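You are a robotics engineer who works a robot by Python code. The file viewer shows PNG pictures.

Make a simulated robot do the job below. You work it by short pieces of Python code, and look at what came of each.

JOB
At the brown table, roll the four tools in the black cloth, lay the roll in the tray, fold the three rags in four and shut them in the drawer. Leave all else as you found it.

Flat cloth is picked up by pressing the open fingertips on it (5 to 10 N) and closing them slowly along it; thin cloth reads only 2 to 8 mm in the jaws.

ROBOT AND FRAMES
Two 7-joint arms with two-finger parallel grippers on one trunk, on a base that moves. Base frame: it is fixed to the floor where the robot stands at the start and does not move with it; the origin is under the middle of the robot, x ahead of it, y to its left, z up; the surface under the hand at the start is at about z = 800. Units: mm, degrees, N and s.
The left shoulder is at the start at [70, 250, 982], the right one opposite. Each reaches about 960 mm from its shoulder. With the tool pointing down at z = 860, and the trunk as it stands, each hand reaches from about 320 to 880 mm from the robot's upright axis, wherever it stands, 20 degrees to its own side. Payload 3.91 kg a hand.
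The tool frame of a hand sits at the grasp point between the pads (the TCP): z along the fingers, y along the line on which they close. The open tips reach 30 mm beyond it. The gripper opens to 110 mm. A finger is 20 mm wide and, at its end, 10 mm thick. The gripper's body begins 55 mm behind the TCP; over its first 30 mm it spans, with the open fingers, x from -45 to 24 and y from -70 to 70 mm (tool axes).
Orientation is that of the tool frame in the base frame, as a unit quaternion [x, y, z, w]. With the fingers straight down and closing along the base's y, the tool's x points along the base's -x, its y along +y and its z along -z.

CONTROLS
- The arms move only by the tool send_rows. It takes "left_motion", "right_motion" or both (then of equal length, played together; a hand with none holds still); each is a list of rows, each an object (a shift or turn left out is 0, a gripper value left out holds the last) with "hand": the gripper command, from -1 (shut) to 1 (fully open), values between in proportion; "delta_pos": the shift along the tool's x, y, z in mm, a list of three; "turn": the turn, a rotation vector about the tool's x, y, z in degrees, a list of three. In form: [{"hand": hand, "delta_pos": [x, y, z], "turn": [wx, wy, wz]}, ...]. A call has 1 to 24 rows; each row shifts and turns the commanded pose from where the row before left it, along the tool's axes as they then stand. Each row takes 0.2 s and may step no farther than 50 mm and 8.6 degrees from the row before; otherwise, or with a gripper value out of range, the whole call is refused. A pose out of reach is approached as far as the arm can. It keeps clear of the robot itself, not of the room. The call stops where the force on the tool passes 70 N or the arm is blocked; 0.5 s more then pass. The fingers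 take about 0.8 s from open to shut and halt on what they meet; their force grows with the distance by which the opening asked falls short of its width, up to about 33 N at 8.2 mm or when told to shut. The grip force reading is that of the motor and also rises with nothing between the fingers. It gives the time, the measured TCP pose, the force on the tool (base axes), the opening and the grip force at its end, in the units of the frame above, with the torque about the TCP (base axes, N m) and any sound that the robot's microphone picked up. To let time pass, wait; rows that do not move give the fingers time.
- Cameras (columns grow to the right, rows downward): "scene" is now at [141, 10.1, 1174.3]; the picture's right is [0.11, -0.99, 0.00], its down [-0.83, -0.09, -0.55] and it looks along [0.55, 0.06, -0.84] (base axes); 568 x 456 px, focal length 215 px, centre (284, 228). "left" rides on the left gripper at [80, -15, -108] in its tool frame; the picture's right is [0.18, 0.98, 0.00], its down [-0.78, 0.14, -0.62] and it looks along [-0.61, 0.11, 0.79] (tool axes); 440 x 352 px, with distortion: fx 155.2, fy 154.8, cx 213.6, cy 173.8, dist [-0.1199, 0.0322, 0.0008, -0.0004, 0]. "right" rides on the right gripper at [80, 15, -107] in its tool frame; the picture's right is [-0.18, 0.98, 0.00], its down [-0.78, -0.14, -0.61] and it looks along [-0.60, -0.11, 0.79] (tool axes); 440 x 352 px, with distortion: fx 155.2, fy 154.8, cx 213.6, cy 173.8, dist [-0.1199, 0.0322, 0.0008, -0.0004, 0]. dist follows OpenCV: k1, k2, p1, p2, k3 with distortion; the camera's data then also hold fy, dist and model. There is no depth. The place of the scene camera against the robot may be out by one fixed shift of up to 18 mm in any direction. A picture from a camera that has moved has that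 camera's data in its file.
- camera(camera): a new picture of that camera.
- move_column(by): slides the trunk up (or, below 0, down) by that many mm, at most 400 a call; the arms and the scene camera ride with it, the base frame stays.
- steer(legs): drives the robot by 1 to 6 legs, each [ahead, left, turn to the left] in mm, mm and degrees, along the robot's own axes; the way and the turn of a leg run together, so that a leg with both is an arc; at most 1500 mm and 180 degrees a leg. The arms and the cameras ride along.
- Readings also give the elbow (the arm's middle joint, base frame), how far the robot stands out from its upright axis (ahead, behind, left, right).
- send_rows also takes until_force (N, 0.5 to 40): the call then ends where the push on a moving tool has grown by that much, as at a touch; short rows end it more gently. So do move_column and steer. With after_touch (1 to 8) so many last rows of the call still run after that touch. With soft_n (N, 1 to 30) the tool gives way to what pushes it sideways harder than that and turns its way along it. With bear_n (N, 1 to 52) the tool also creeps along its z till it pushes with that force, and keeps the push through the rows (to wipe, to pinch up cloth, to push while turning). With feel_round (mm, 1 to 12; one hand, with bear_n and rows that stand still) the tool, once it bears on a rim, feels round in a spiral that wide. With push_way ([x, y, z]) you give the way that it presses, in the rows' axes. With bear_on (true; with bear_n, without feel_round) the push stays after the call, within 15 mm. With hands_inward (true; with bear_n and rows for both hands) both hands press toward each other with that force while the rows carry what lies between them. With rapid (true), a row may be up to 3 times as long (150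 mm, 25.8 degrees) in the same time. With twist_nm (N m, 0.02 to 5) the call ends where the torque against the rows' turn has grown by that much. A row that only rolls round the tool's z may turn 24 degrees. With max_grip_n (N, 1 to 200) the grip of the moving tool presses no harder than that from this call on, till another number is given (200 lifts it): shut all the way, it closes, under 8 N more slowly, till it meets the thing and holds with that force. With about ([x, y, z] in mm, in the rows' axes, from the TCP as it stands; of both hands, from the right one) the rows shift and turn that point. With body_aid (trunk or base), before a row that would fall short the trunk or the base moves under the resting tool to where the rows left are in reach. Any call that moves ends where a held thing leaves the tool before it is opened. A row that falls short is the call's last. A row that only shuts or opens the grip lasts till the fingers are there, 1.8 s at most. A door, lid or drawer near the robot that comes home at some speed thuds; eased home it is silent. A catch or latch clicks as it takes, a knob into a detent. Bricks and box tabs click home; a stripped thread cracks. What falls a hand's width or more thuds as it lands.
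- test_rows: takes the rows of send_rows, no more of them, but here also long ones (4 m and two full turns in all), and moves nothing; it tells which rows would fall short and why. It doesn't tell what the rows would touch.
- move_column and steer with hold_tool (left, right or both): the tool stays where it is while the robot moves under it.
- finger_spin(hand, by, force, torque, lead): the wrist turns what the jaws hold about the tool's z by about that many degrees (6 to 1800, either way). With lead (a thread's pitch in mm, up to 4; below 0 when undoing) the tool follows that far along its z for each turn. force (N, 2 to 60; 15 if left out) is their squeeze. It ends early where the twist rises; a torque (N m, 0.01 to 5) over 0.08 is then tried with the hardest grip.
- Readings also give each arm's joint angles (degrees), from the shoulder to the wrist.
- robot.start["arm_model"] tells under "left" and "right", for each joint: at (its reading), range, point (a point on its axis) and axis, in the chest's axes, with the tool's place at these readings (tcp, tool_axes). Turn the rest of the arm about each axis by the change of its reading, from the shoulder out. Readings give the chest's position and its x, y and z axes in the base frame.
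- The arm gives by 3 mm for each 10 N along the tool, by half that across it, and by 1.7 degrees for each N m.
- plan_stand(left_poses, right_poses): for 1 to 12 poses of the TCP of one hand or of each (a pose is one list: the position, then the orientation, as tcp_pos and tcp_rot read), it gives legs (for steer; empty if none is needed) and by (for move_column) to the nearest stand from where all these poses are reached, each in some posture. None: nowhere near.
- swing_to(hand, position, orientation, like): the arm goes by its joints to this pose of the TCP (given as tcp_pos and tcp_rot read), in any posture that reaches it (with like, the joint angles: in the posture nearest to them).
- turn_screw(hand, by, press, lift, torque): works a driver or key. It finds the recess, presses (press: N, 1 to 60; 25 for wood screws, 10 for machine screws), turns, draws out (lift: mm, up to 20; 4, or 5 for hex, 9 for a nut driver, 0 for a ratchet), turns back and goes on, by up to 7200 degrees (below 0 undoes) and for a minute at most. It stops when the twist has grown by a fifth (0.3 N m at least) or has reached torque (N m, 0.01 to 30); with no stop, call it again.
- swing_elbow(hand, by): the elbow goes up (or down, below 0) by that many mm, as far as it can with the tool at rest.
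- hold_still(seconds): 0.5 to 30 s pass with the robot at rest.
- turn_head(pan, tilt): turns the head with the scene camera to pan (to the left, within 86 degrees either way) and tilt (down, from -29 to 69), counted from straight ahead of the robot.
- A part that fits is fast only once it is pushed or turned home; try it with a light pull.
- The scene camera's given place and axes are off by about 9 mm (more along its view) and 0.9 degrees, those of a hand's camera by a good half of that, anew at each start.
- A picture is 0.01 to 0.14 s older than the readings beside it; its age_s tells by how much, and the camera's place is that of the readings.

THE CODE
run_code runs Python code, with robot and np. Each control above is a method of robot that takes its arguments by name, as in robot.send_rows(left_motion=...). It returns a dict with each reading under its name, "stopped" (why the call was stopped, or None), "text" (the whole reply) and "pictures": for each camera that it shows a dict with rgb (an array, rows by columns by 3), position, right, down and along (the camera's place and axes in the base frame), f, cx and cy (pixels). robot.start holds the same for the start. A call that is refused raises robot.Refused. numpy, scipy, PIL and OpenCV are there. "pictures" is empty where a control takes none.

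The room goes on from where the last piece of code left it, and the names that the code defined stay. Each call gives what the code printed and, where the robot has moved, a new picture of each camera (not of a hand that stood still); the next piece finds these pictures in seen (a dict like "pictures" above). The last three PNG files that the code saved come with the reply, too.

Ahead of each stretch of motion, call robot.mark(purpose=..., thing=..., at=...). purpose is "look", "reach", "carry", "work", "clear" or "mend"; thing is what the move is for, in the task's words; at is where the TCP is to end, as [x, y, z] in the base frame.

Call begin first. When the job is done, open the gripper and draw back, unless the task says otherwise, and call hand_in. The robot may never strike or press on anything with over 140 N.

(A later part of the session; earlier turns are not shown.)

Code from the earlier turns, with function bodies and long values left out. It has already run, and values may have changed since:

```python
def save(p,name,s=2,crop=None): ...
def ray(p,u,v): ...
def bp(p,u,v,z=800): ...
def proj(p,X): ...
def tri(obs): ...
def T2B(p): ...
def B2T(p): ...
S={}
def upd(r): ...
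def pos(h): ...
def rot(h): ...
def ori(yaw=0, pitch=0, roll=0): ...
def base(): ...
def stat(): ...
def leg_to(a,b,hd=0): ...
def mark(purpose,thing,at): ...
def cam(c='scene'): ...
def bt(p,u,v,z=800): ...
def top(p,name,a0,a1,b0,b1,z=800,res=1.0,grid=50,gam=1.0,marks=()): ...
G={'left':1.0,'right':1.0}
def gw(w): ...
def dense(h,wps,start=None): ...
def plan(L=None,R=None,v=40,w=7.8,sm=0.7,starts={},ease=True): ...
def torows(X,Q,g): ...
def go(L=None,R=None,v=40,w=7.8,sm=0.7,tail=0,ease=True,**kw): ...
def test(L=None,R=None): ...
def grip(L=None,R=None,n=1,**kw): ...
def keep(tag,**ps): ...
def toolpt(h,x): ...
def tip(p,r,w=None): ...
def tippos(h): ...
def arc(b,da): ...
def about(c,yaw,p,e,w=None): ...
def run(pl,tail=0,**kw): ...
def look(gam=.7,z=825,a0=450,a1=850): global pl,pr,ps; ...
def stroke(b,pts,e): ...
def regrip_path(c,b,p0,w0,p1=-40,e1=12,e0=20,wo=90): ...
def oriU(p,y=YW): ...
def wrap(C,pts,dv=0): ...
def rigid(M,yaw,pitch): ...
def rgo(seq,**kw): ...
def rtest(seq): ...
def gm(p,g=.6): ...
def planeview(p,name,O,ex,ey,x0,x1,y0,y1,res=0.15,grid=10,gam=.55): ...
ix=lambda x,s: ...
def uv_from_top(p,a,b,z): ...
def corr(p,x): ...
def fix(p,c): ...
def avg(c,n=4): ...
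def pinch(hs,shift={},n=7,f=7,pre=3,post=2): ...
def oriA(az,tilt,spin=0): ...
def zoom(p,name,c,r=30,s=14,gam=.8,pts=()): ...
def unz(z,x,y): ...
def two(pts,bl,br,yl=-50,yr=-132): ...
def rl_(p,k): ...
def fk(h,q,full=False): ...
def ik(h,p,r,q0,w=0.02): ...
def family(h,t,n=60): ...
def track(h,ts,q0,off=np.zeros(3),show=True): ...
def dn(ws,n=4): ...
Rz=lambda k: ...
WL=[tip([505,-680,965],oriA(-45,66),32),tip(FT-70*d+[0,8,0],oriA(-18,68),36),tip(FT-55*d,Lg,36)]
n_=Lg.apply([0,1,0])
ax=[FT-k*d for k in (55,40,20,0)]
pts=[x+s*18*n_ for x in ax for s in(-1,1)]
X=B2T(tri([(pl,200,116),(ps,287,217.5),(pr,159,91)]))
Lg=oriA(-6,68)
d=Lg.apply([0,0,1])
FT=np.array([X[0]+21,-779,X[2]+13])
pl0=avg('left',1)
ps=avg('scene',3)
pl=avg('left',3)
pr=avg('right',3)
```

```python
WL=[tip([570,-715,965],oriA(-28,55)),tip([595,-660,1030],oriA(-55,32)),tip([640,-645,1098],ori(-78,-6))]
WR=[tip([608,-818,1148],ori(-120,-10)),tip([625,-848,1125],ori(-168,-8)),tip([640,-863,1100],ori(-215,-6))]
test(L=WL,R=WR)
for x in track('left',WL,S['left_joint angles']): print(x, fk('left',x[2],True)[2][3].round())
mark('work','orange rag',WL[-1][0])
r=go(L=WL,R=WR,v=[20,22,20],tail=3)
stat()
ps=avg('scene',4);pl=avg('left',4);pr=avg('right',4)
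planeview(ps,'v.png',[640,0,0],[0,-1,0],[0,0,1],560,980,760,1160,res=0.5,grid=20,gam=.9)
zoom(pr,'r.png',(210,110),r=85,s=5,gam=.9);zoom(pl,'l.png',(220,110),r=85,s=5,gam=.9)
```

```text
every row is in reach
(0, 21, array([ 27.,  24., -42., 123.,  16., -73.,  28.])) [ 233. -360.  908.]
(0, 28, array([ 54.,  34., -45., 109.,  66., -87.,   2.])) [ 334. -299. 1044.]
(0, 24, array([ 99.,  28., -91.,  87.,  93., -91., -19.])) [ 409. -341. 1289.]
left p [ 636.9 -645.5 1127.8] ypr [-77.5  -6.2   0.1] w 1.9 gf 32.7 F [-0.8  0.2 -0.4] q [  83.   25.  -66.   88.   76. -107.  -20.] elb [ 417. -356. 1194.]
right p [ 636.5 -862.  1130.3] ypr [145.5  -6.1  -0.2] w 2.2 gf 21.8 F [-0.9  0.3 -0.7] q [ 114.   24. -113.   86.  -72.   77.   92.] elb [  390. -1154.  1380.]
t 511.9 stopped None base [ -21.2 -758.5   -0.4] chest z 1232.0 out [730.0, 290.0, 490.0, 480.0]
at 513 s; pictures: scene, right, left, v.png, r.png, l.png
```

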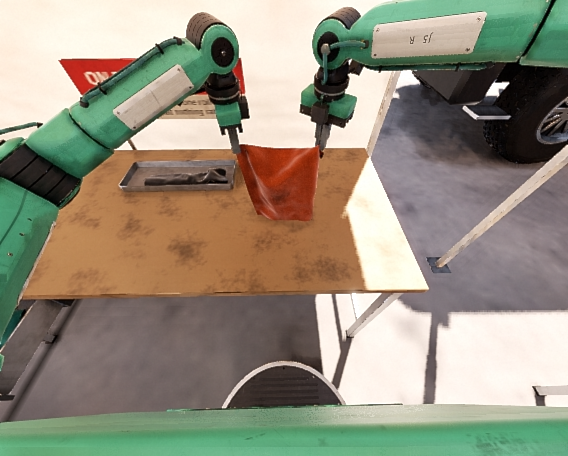

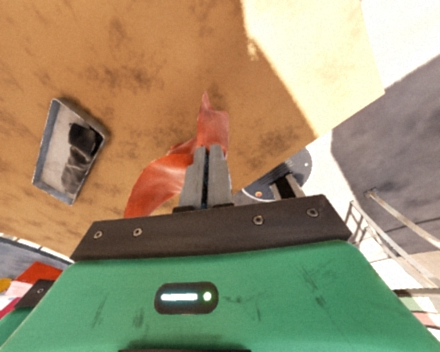

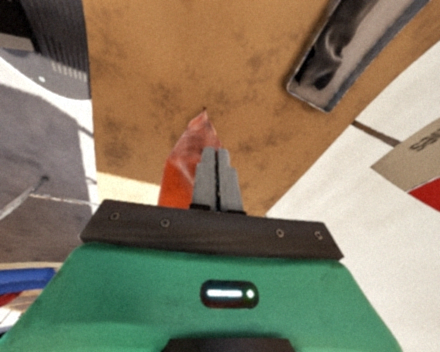

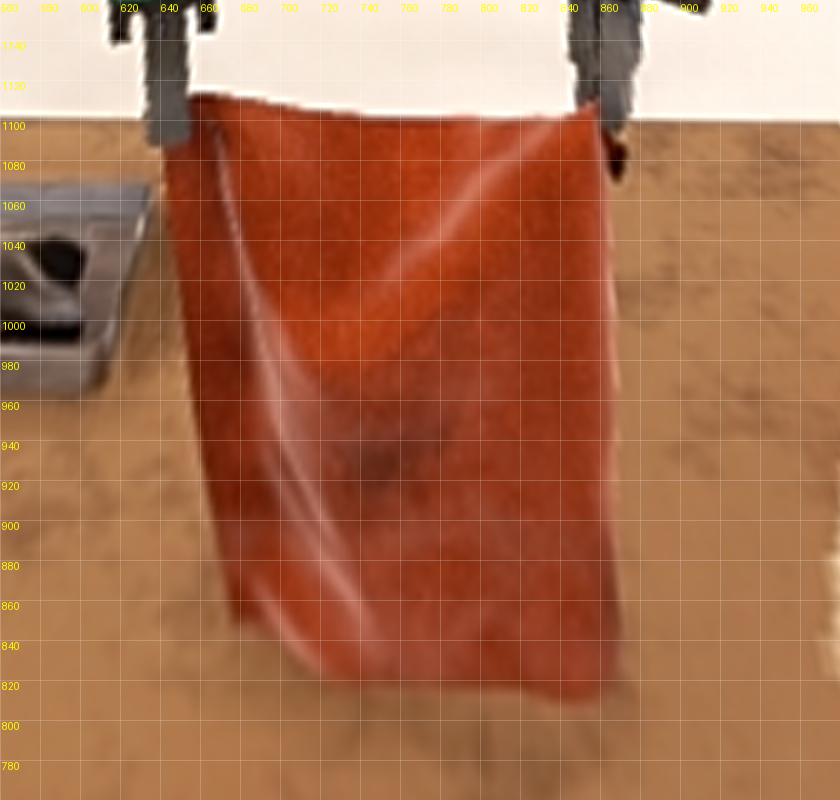

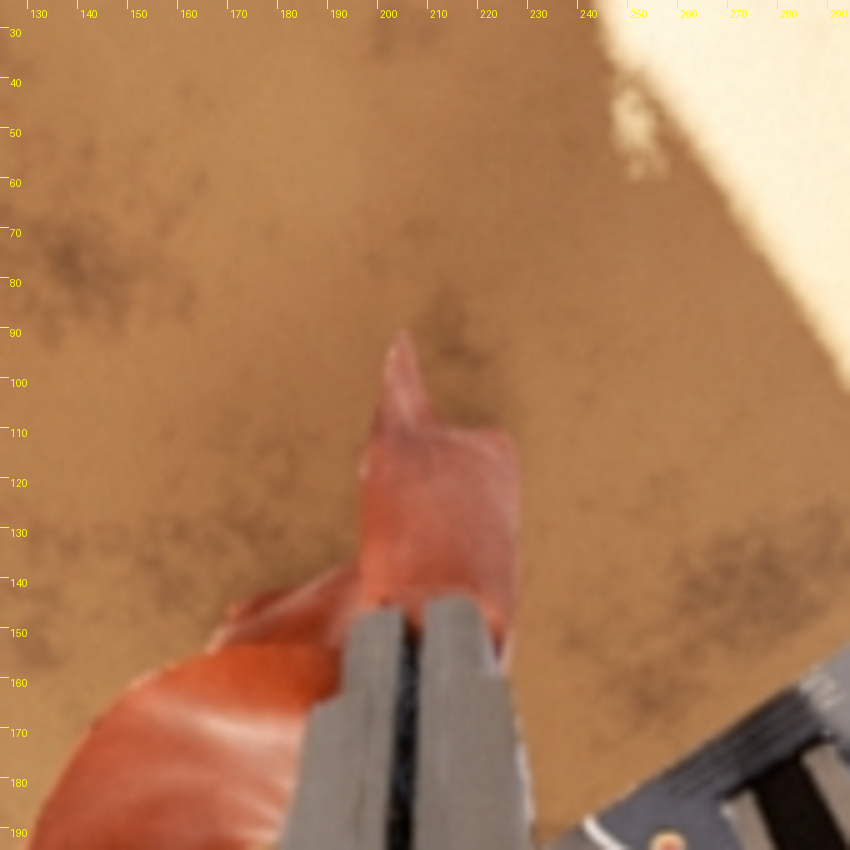

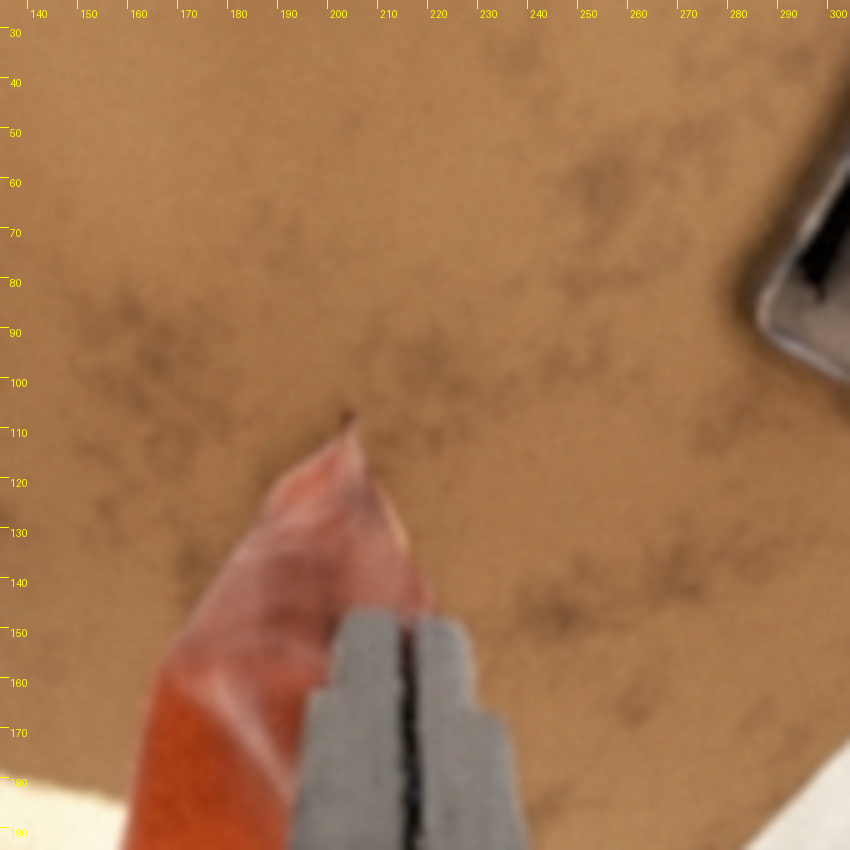

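```python
WL=[tip([715,-637,1096],ori(-84,-8))];WR=[tip([715,-869,1102],ori(-218,-8))]
r=go(L=WL,R=WR,v=13,tail=3)
stat()
ps=avg('scene',4);pl=avg('left',4);pr=avg('right',4)
planeview(ps,'v.png',[715,0,0],[0,-1,0],[0,0,1],560,980,760,1160,res=0.5,grid=20,gam=.9)
zoom(pr,'r.png',(210,110),r=70,s=5,gam=.9);zoom(pl,'l.png',(210,120),r=70,s=5,gam=.9)
```

```text
left p [ 710.2 -636.5 1126.2] ypr [-84.1  -7.7   0.1] w 1.9 gf 33.0 F [-0.8  0.3 -0.3] q [  87.   22.  -72.   72.   76. -100.  -37.] elb [ 429. -381. 1220.]
right p [ 710.6 -869.1 1131.2] ypr [141.7  -8.1  -0. ] w 2.2 gf 22.2 F [-0.8  0.1 -0.7] q [ 111.   19. -112.   71.  -72.   77.   86.] elb [  409. -1122.  1361.]
t 516.2 stopped None base [ -21.2 -758.5   -0.4] chest z 1232.0 out [800.0, 290.0, 460.0, 450.0]
at 518 s; pictures: scene, right, left, v.png, r.png, l.png
```

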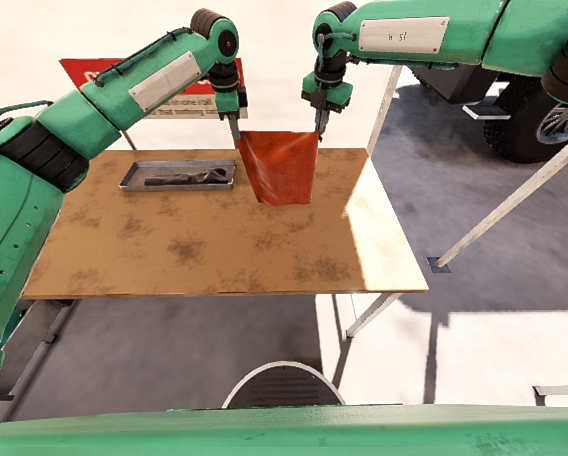

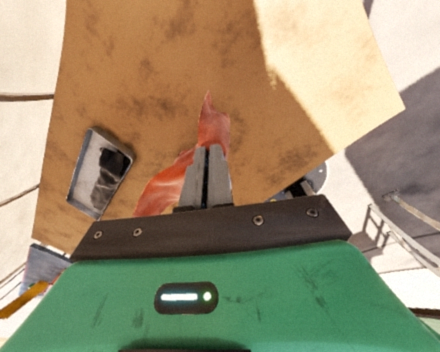

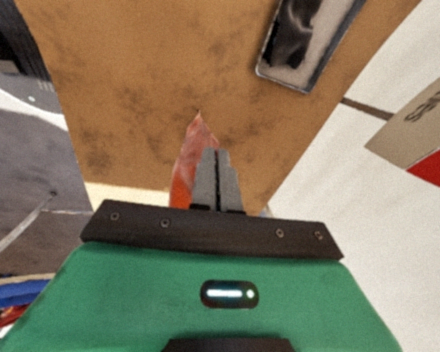

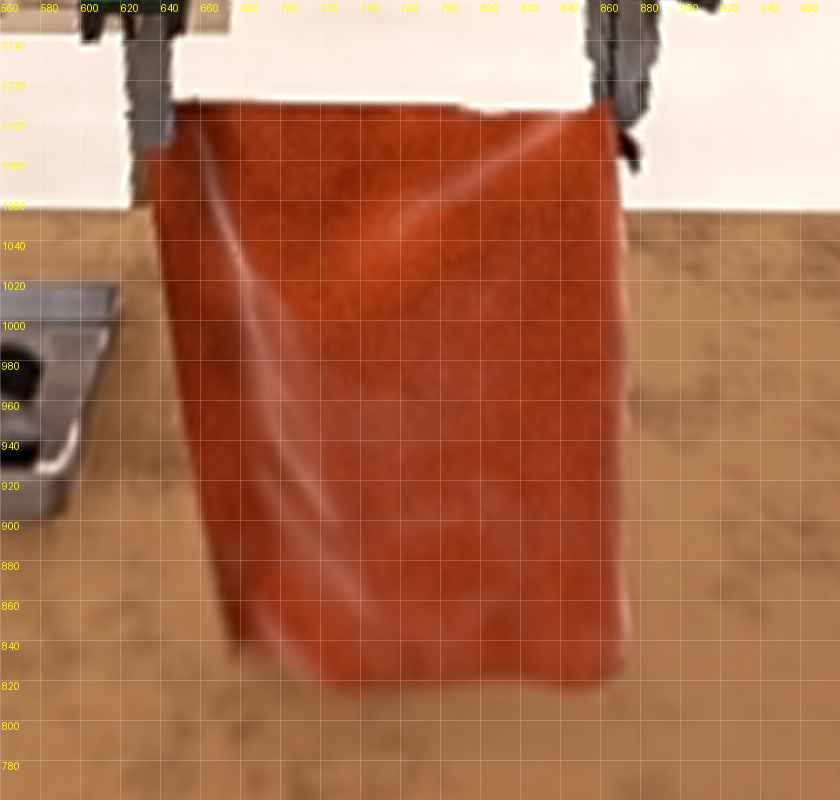

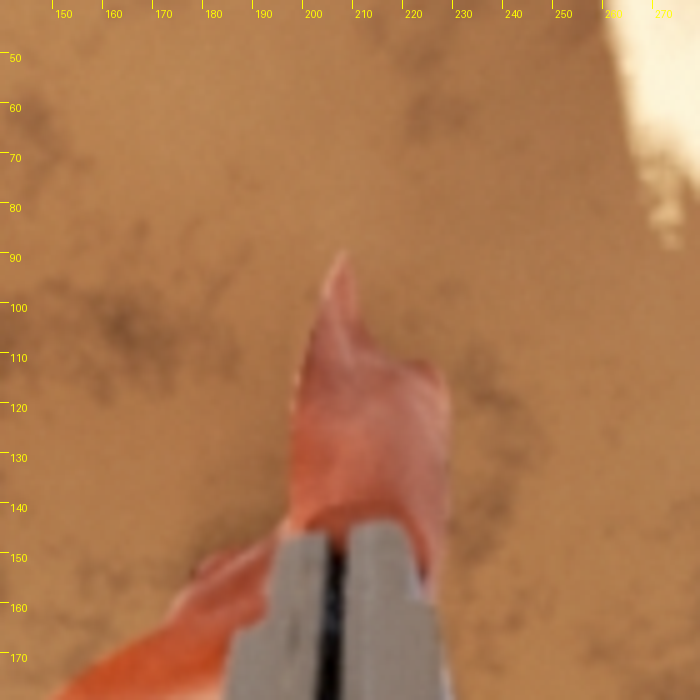

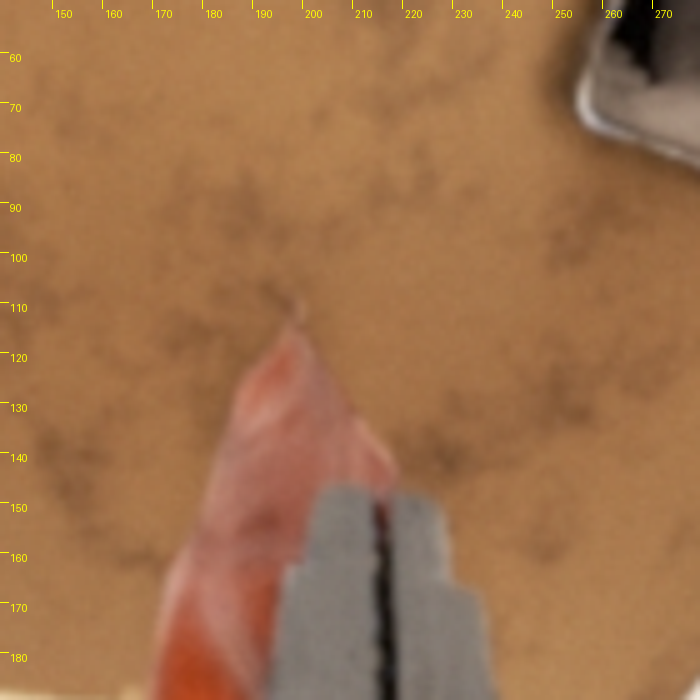

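```python
for z in (825,845,865):
    print(z,'O4',bt(pr,208,90,z).round(),'rfold',bt(pr,227,113,z).round(),'O3',bt(pl,199,110,z).round(),bt(pl,187,125,z).round())
print(B2T(tri([(pl,199,110),(ps,*proj(ps,T2B([715,-677,832])))])))
```

```text
825 O4 [ 772. -877.  825.] rfold [ 699. -869.  825.] O3 [ 722. -672.  825.] [ 700. -719.  825.]
845 O4 [ 771. -880.  845.] rfold [ 701. -872.  845.] O3 [ 720. -667.  845.] [ 699. -711.  845.]
865 O4 [ 769. -883.  865.] rfold [ 703. -875.  865.] O3 [ 717. -661.  865.] [ 697. -703.  865.]
[ 723.  -674.5  823.1]
at 518 s; pictures: none, as the robot has not moved
```

```python
pp=[(711,2,1078,-8),(668,24,1056,-6),(622,44,1032,-5),(530,50,948,-8),(440,50,864,-12)]
WL=[tip([a,-634+d,z-3],ori(-86,p)) for a,d,z,p in pp];WR=[tip([a,-872+d,z+3],ori(-220,p)) for a,d,z,p in pp]
test(L=WL,R=WR)
mark('work','orange rag',WL[-1][0])
r=go(L=WL,R=WR,v=[12,20,22,26,24],tail=1)
stat()
ps=avg('scene',4);pl=avg('left',4);pr=avg('right',4)
mk=[tippos('left'),tippos('right')]
top(ps,'t.png',400,740,-940,-500,802,res=0.5,grid=20,gam=.9,marks=mk)
top(pr,'r.png',400,740,-940,-500,802,res=0.55,grid=20,gam=.9,marks=mk)
top(pl,'l.png',400,740,-940,-500,802,res=0.55,grid=20,gam=.9,marks=mk)
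```

```text
every row is in reach
left p [ 433.1 -583.7  889.5] ypr [-86.2 -12.2  -0.1] w 1.9 gf 33.0 F [-0.8  0.  -0.4] q [ 59.  48. -83. 127.  52. -87.  -8.] elb [ 295. -226. 1089.]
right p [ 432.8 -821.4  897. ] ypr [139.8 -11.9   0.1] w 2.2 gf 21.7 F [-0.7  0.5 -0.5] q [  99.   20. -125.  121. -113.   61.  147.] elb [  425. -1134.  1282.]
t 523.3 stopped None base [ -21.2 -758.5   -0.4] chest z 1231.1 out [520.0, 290.0, 600.0, 450.0]
at 523 s; pictures: scene, right, left, t.png, r.png, l.png
```

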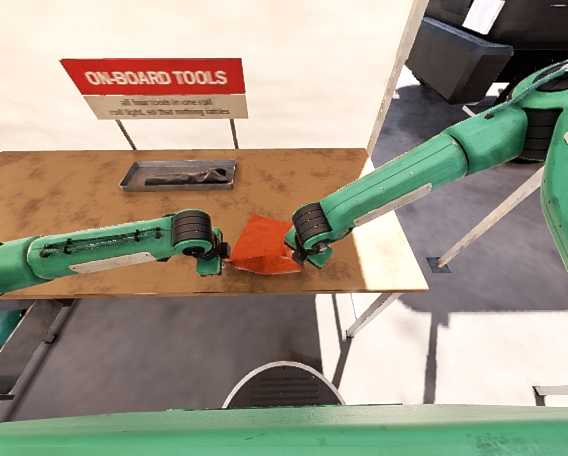

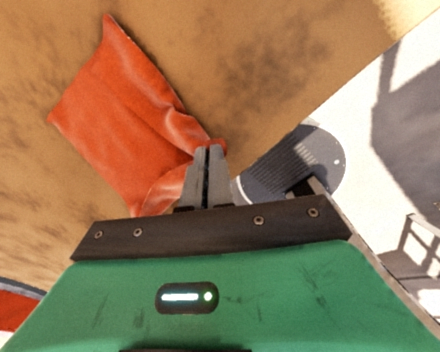

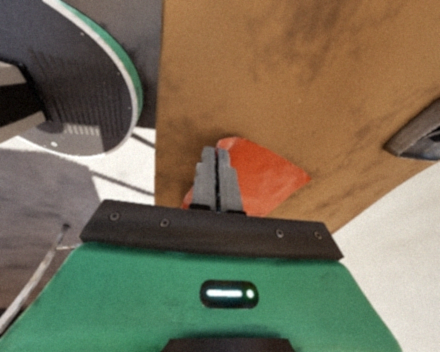

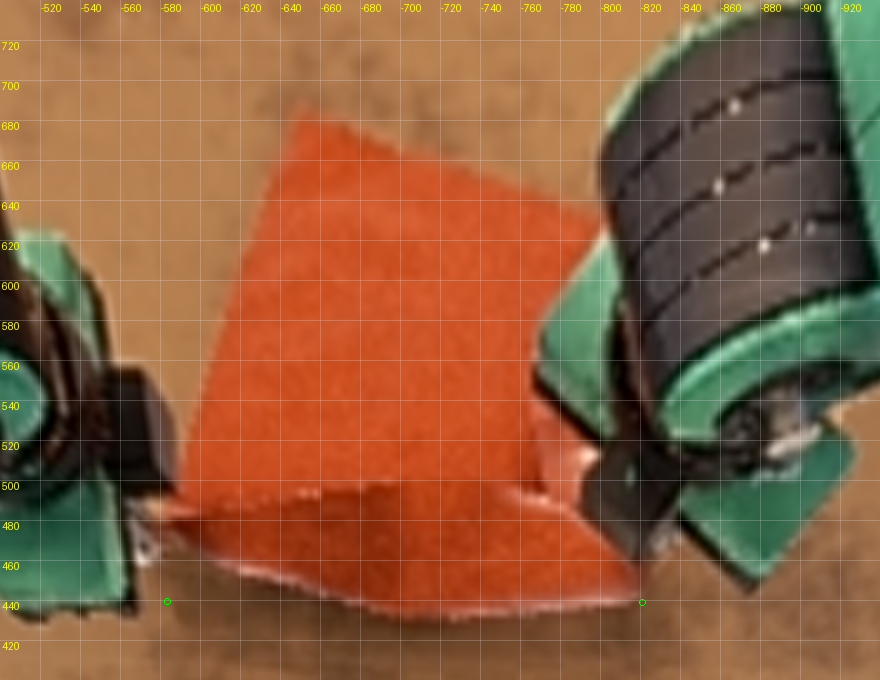

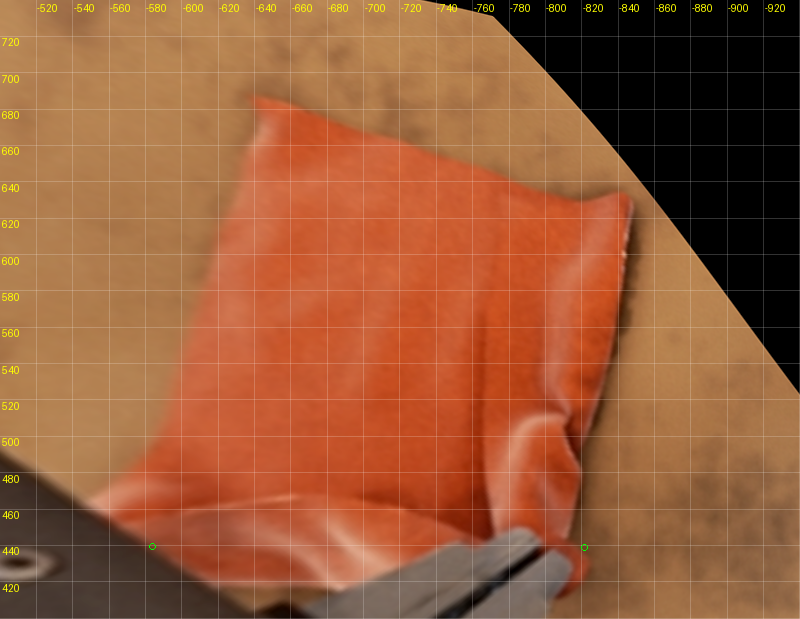

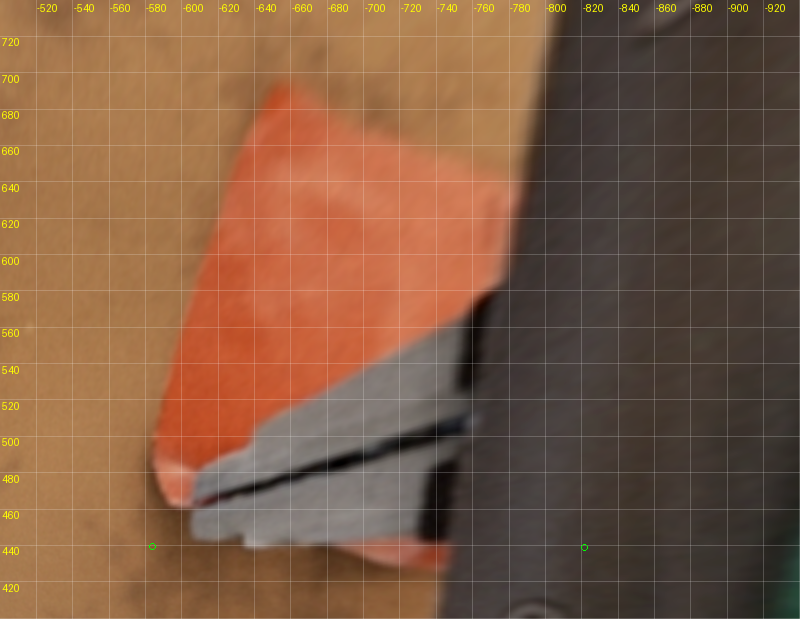

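```python
WL=[tip([540,-610,960],ori(-86,-6)),tip([650,-660,1090],ori(-86,-6)),tip([712,-690,1170],ori(-86,-8))]
WR=[tip([535,-845,950],ori(-226,-6)),tip([645,-890,1040],ori(-242,-6)),tip([712,-907,1076],ori(-255,-8))]
test(L=WL,R=WR)
mark('mend','orange rag',WL[-1][0])
r=go(L=WL,R=WR,v=[28,28,20],tail=3)
stat()
ps=avg('scene',4);pl=avg('left',4);pr=avg('right',4)
planeview(ps,'v.png',[712,0,0],[0,-1,0],[0,0,1],560,1000,760,1220,res=0.55,grid=20,gam=.9)
zoom(pr,'r.png',(200,120),r=80,s=5,gam=.9);zoom(pl,'l.png',(210,110),r=80,s=5,gam=.9)
```

```text
every row is in reach
left p [ 709.2 -690.8 1198.7] ypr [-86.   -8.1   0.1] w 1.9 gf 32.8 F [-0.7  0.1 -0.5] q [  94.   14.  -70.   65.   78. -105.  -37.] elb [ 442. -434. 1264.]
right p [ 708.4 -906.8 1105.5] ypr [105.2  -7.9   0. ] w 2.2 gf 21.9 F [-1.1  0.2 -0.5] q [ 110.   23. -114.   74.  -74.   75.  121.] elb [  402. -1151.  1349.]
t 528.2 stopped None base [ -21.2 -758.5   -0.4] chest z 1230.6 out [780.0, 290.0, 410.0, 480.0]
at 530 s; pictures: scene, right, left, v.png, r.png, l.png
```

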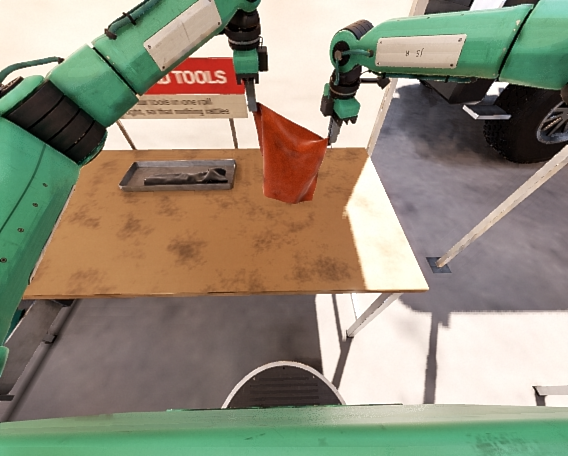

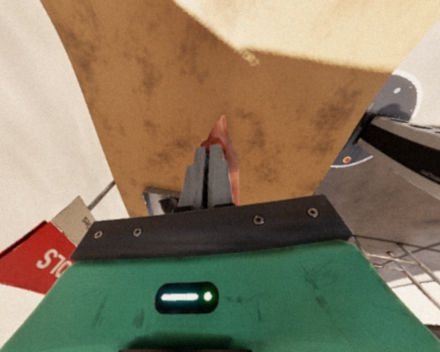

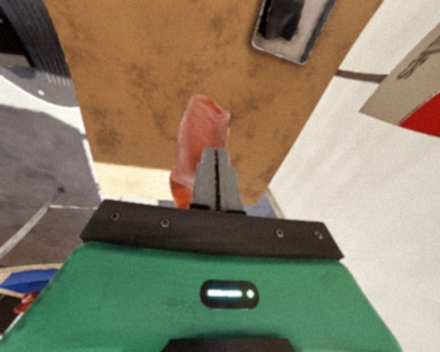

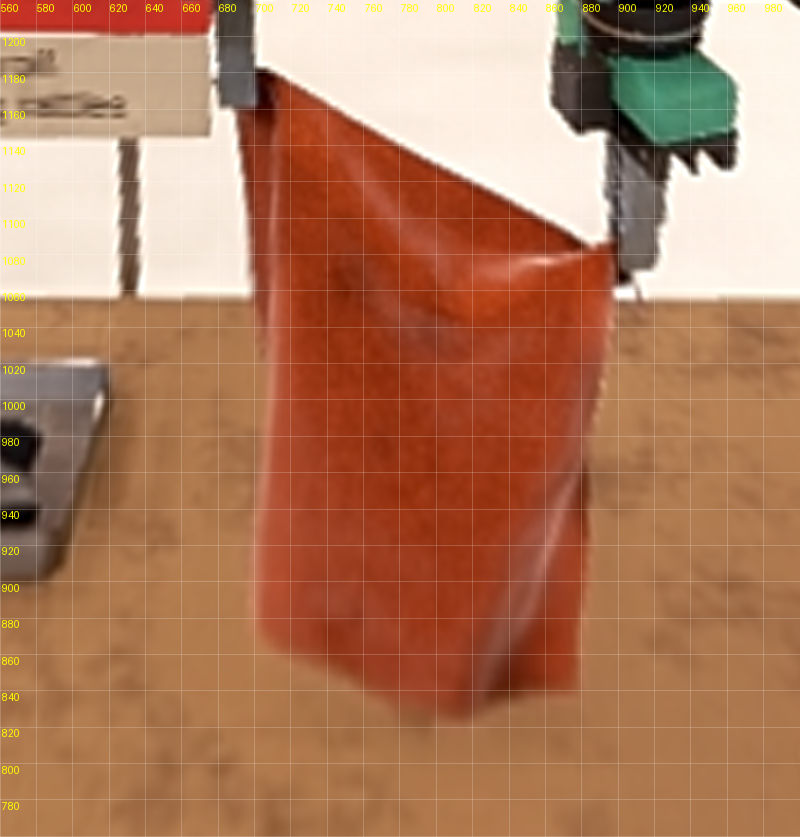

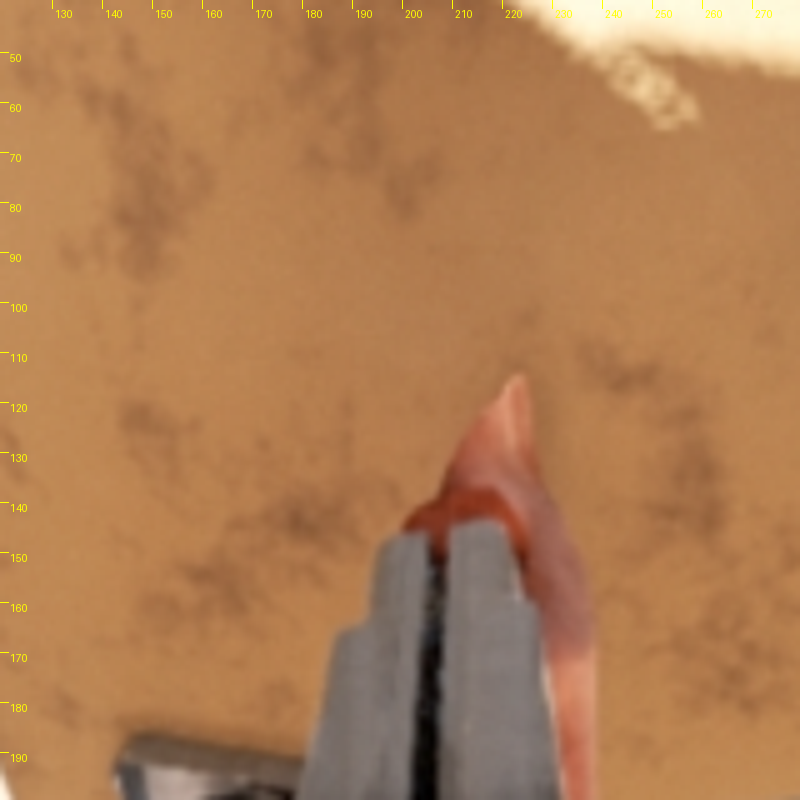

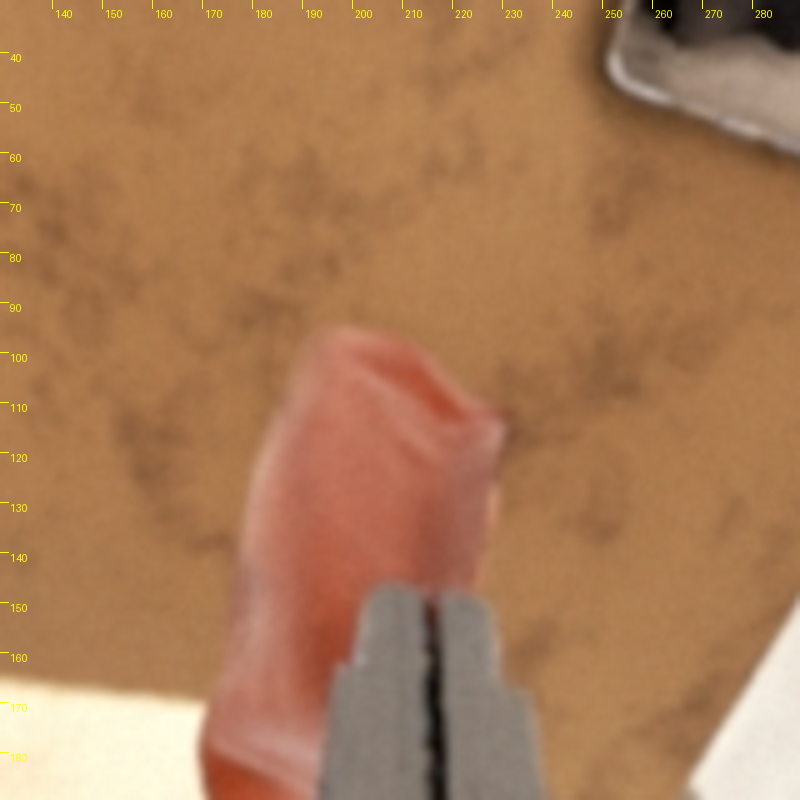

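```python
WL=[tip([712,-668,1122],ori(-92,-8))];WR=[tip([712,-908,1088],ori(-255,-8))]
r=go(L=WL,R=WR,v=12,tail=3)
stat()
ps=avg('scene',4);pl=avg('left',4);pr=avg('right',4)
planeview(ps,'v.png',[712,0,0],[0,-1,0],[0,0,1],560,1000,760,1220,res=0.55,grid=20,gam=.9)
top(pr,'r.png',620,840,-1000,-760,840,res=0.4,grid=20,gam=.9,marks=[tippos('right')])
top(pl,'l.png',620,840,-820,-580,840,res=0.4,grid=20,gam=.9,marks=[tippos('left')])
```

```text
left p [ 708.  -667.8 1151.9] ypr [-92.   -7.7  -0.2] w 1.9 gf 32.9 F [-0.6 -0.  -0.2] q [  90.   18.  -71.   70.   76. -102.  -43.] elb [ 436. -407. 1234.]
right p [ 708.2 -907.4 1118.2] ypr [105.2  -7.9   0. ] w 2.2 gf 21.7 F [-0.8  0.3 -1.1] q [ 110.   23. -113.   74.  -74.   76.  121.] elb [  400. -1152.  1355.]
t 532.0 stopped None base [ -21.2 -758.5   -0.4] chest z 1230.6 out [780.0, 290.0, 440.0, 480.0]
at 533 s; pictures: scene, right, left, v.png, r.png, l.png
```

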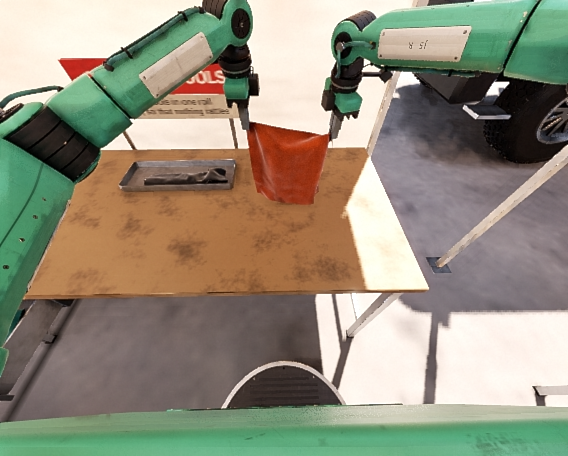

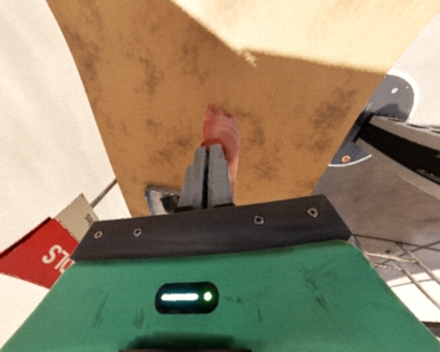

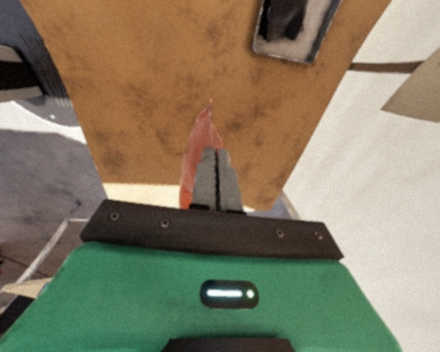

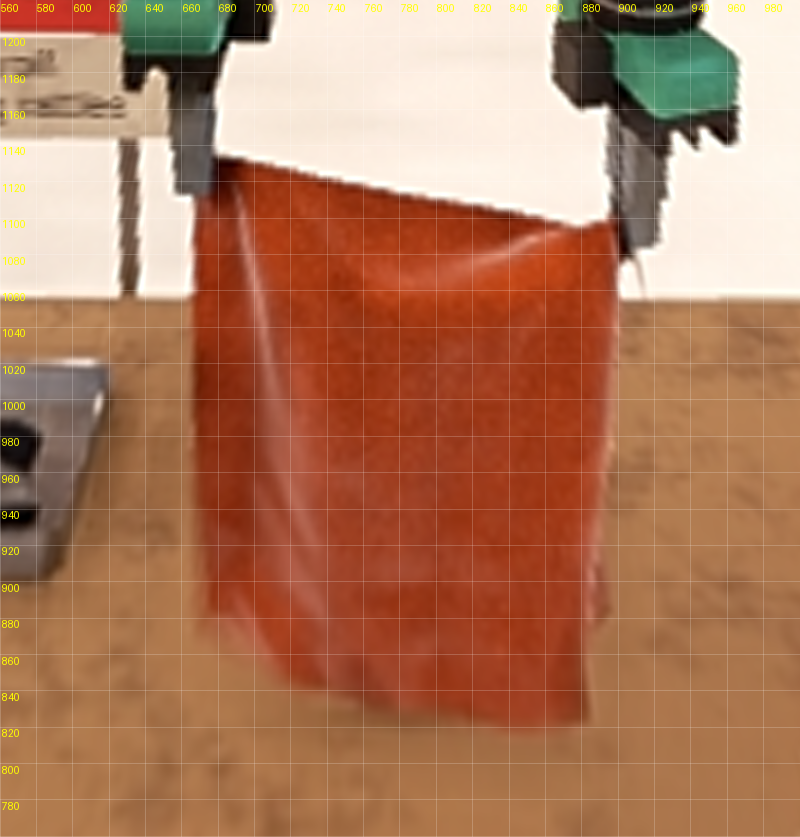

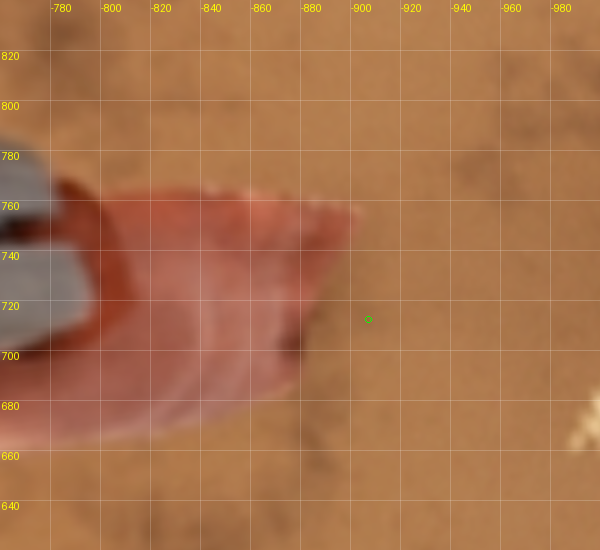

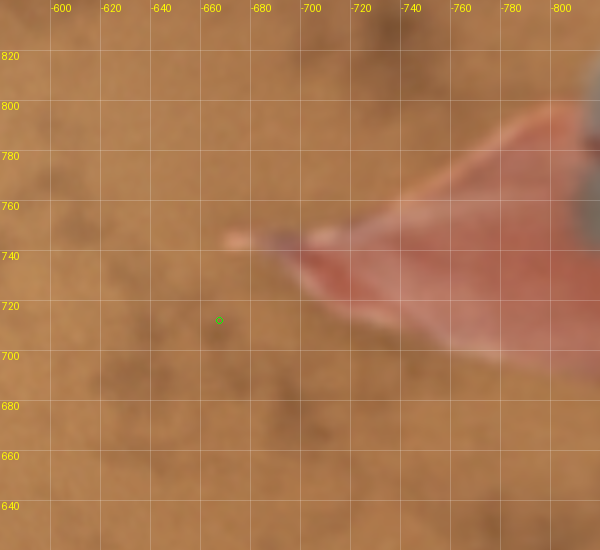

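```python
pr_=[(710,-906,1066,-8,-255),(668,-885,1044,-6,-255),(622,-868,1020,-5,-250),(530,-862,940,-8,-236),(440,-862,862,-12,-222)]
pl_=[(710,-672,1128,-8),(668,-650,1100,-6),(622,-630,1062,-5),(530,-622,968,-8),(446,-620,872,-12)]
WL=[tip([a,b,z],ori(-90,p)) for a,b,z,p in pl_];WR=[tip([a,b,z],ori(y,p)) for a,b,z,p,y in pr_]
test(L=WL,R=WR)
mark('work','orange rag',WL[-1][0])
r=go(L=WL,R=WR,v=[8,18,20,24,24],tail=1)
stat()
ps=avg('scene',4);pl=avg('left',4);pr=avg('right',4)
mk=[tippos('left'),tippos('right')]
top(ps,'t.png',400,740,-1000,-560,802,res=0.5,grid=20,gam=.9,marks=mk)
top(pr,'r.png',400,740,-1000,-560,802,res=0.55,grid=20,gam=.9,marks=mk)
top(pl,'l.png',400,740,-1000,-560,802,res=0.55,grid=20,gam=.9,marks=mk)
```

```text
every row is in reach
left p [ 440.2 -618.8  900.5] ypr [-90.1 -12.3   0.1] w 1.9 gf 33.1 F [-0.8  0.2 -0.3] q [ 62.  42. -83. 125.  53. -90.  -9.] elb [ 324. -256. 1086.]
right p [ 434.  -860.4  891. ] ypr [137.8 -11.9  -0.1] w 2.2 gf 21.6 F [-0.8  0.  -0.6] q [  96.   28. -123.  123. -116.   64.  144.] elb [  406. -1185.  1256.]
t 537.8 stopped None base [ -21.2 -758.5   -0.4] chest z 1231.0 out [510.0, 290.0, 570.0, 510.0]
at 538 s; pictures: scene, right, left, t.png, r.png, l.png
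```

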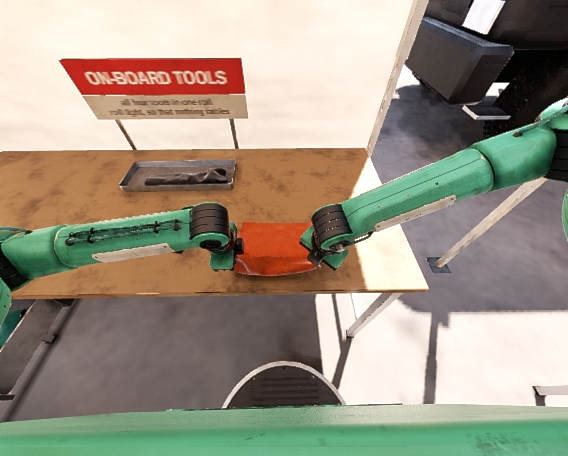

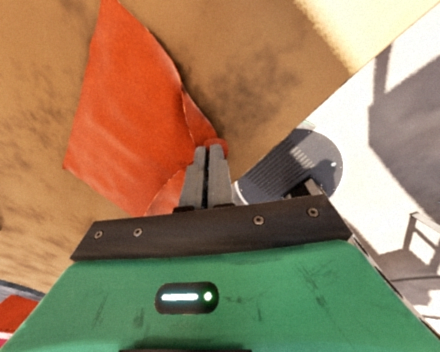

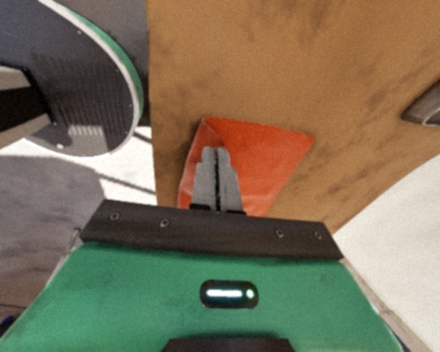

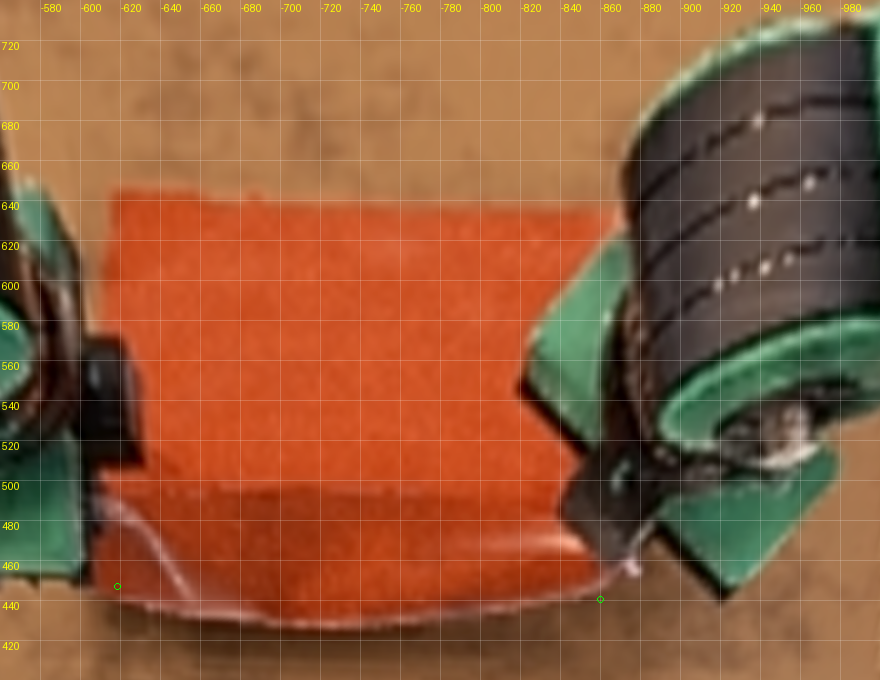

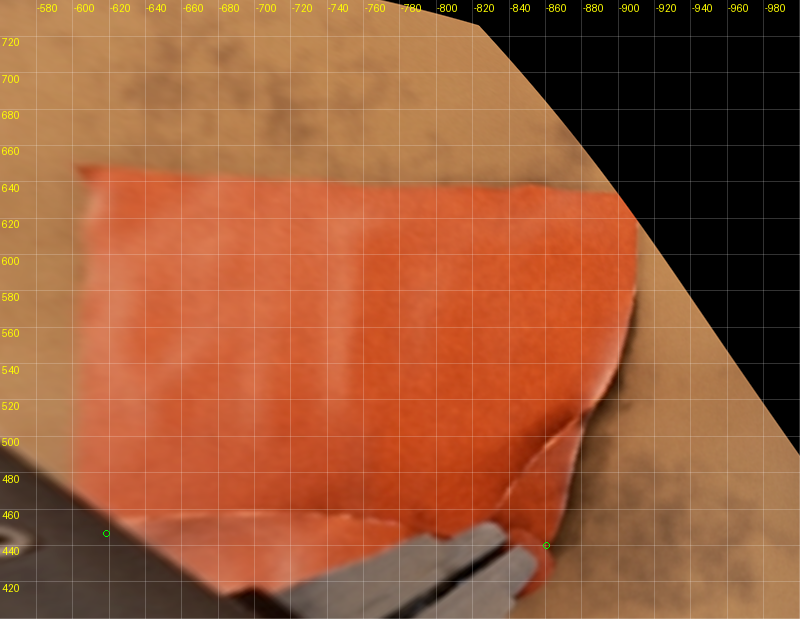

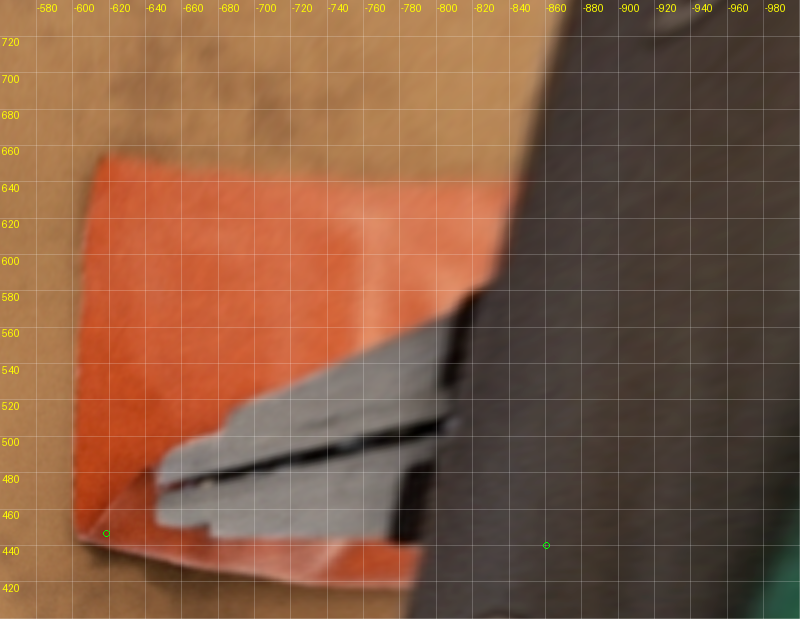

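```python
pl_=[(470,-620,888,-4),(529,-622,888,8),(589,-625,857,20),(626,-627,815,28)]
pr_=[(458,-864,882,-6,-222),(515,-868,882,0,-224),(573,-872,850,5,-226),(608,-874,809,6,-227)]
WL=[tip([a,b,z],ori(-92,p)) for a,b,z,p in pl_];WR=[tip([a,b,z],ori(y,p)) for a,b,z,p,y in pr_]
test(L=WL,R=WR)
mark('work','orange rag',WL[-1][0])
r=go(L=WL,R=WR,v=[20,24,22,14],tail=1)
stat()
ps=avg('scene',4);pl=avg('left',4);pr=avg('right',4)
mk=[tippos('left'),tippos('right')];print(mk)
top(ps,'t.png',440,700,-960,-560,803,res=0.42,grid=20,gam=.9,marks=mk)
top(pr,'r.png',460,700,-960,-720,803,res=0.4,grid=20,gam=.9,marks=mk)
top(pl,'l.png',460,700,-800,-560,803,res=0.4,grid=20,gam=.9,marks=mk)
```

```text
every row is in reach
left p [ 640.4 -627.2  841.2] ypr [-91.6  28.2  -0.2] w 1.9 gf 32.9 F [-0.6 -0.3  0.1] q [  68.   14.  -79.   48.   86. -103.  -57.] elb [ 416. -436. 1086.]
right p [ 610.8 -874.4  839.2] ypr [133.1   5.6   0.1] w 2.2 gf 21.4 F [-1.1  0.2 -0.2] q [  87.   21. -116.   78.  -82.   66.  101.] elb [  425. -1138.  1201.]
t 540.8 stopped None base [ -21.2 -758.5   -0.4] chest z 1231.1 out [820.0, 290.0, 400.0, 460.0]
[array([ 626.3, -627.3,  814.8]), array([ 607.9, -874.3,  809.3])]
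at 541 s; pictures: scene, right, left, t.png, r.png, l.png
```

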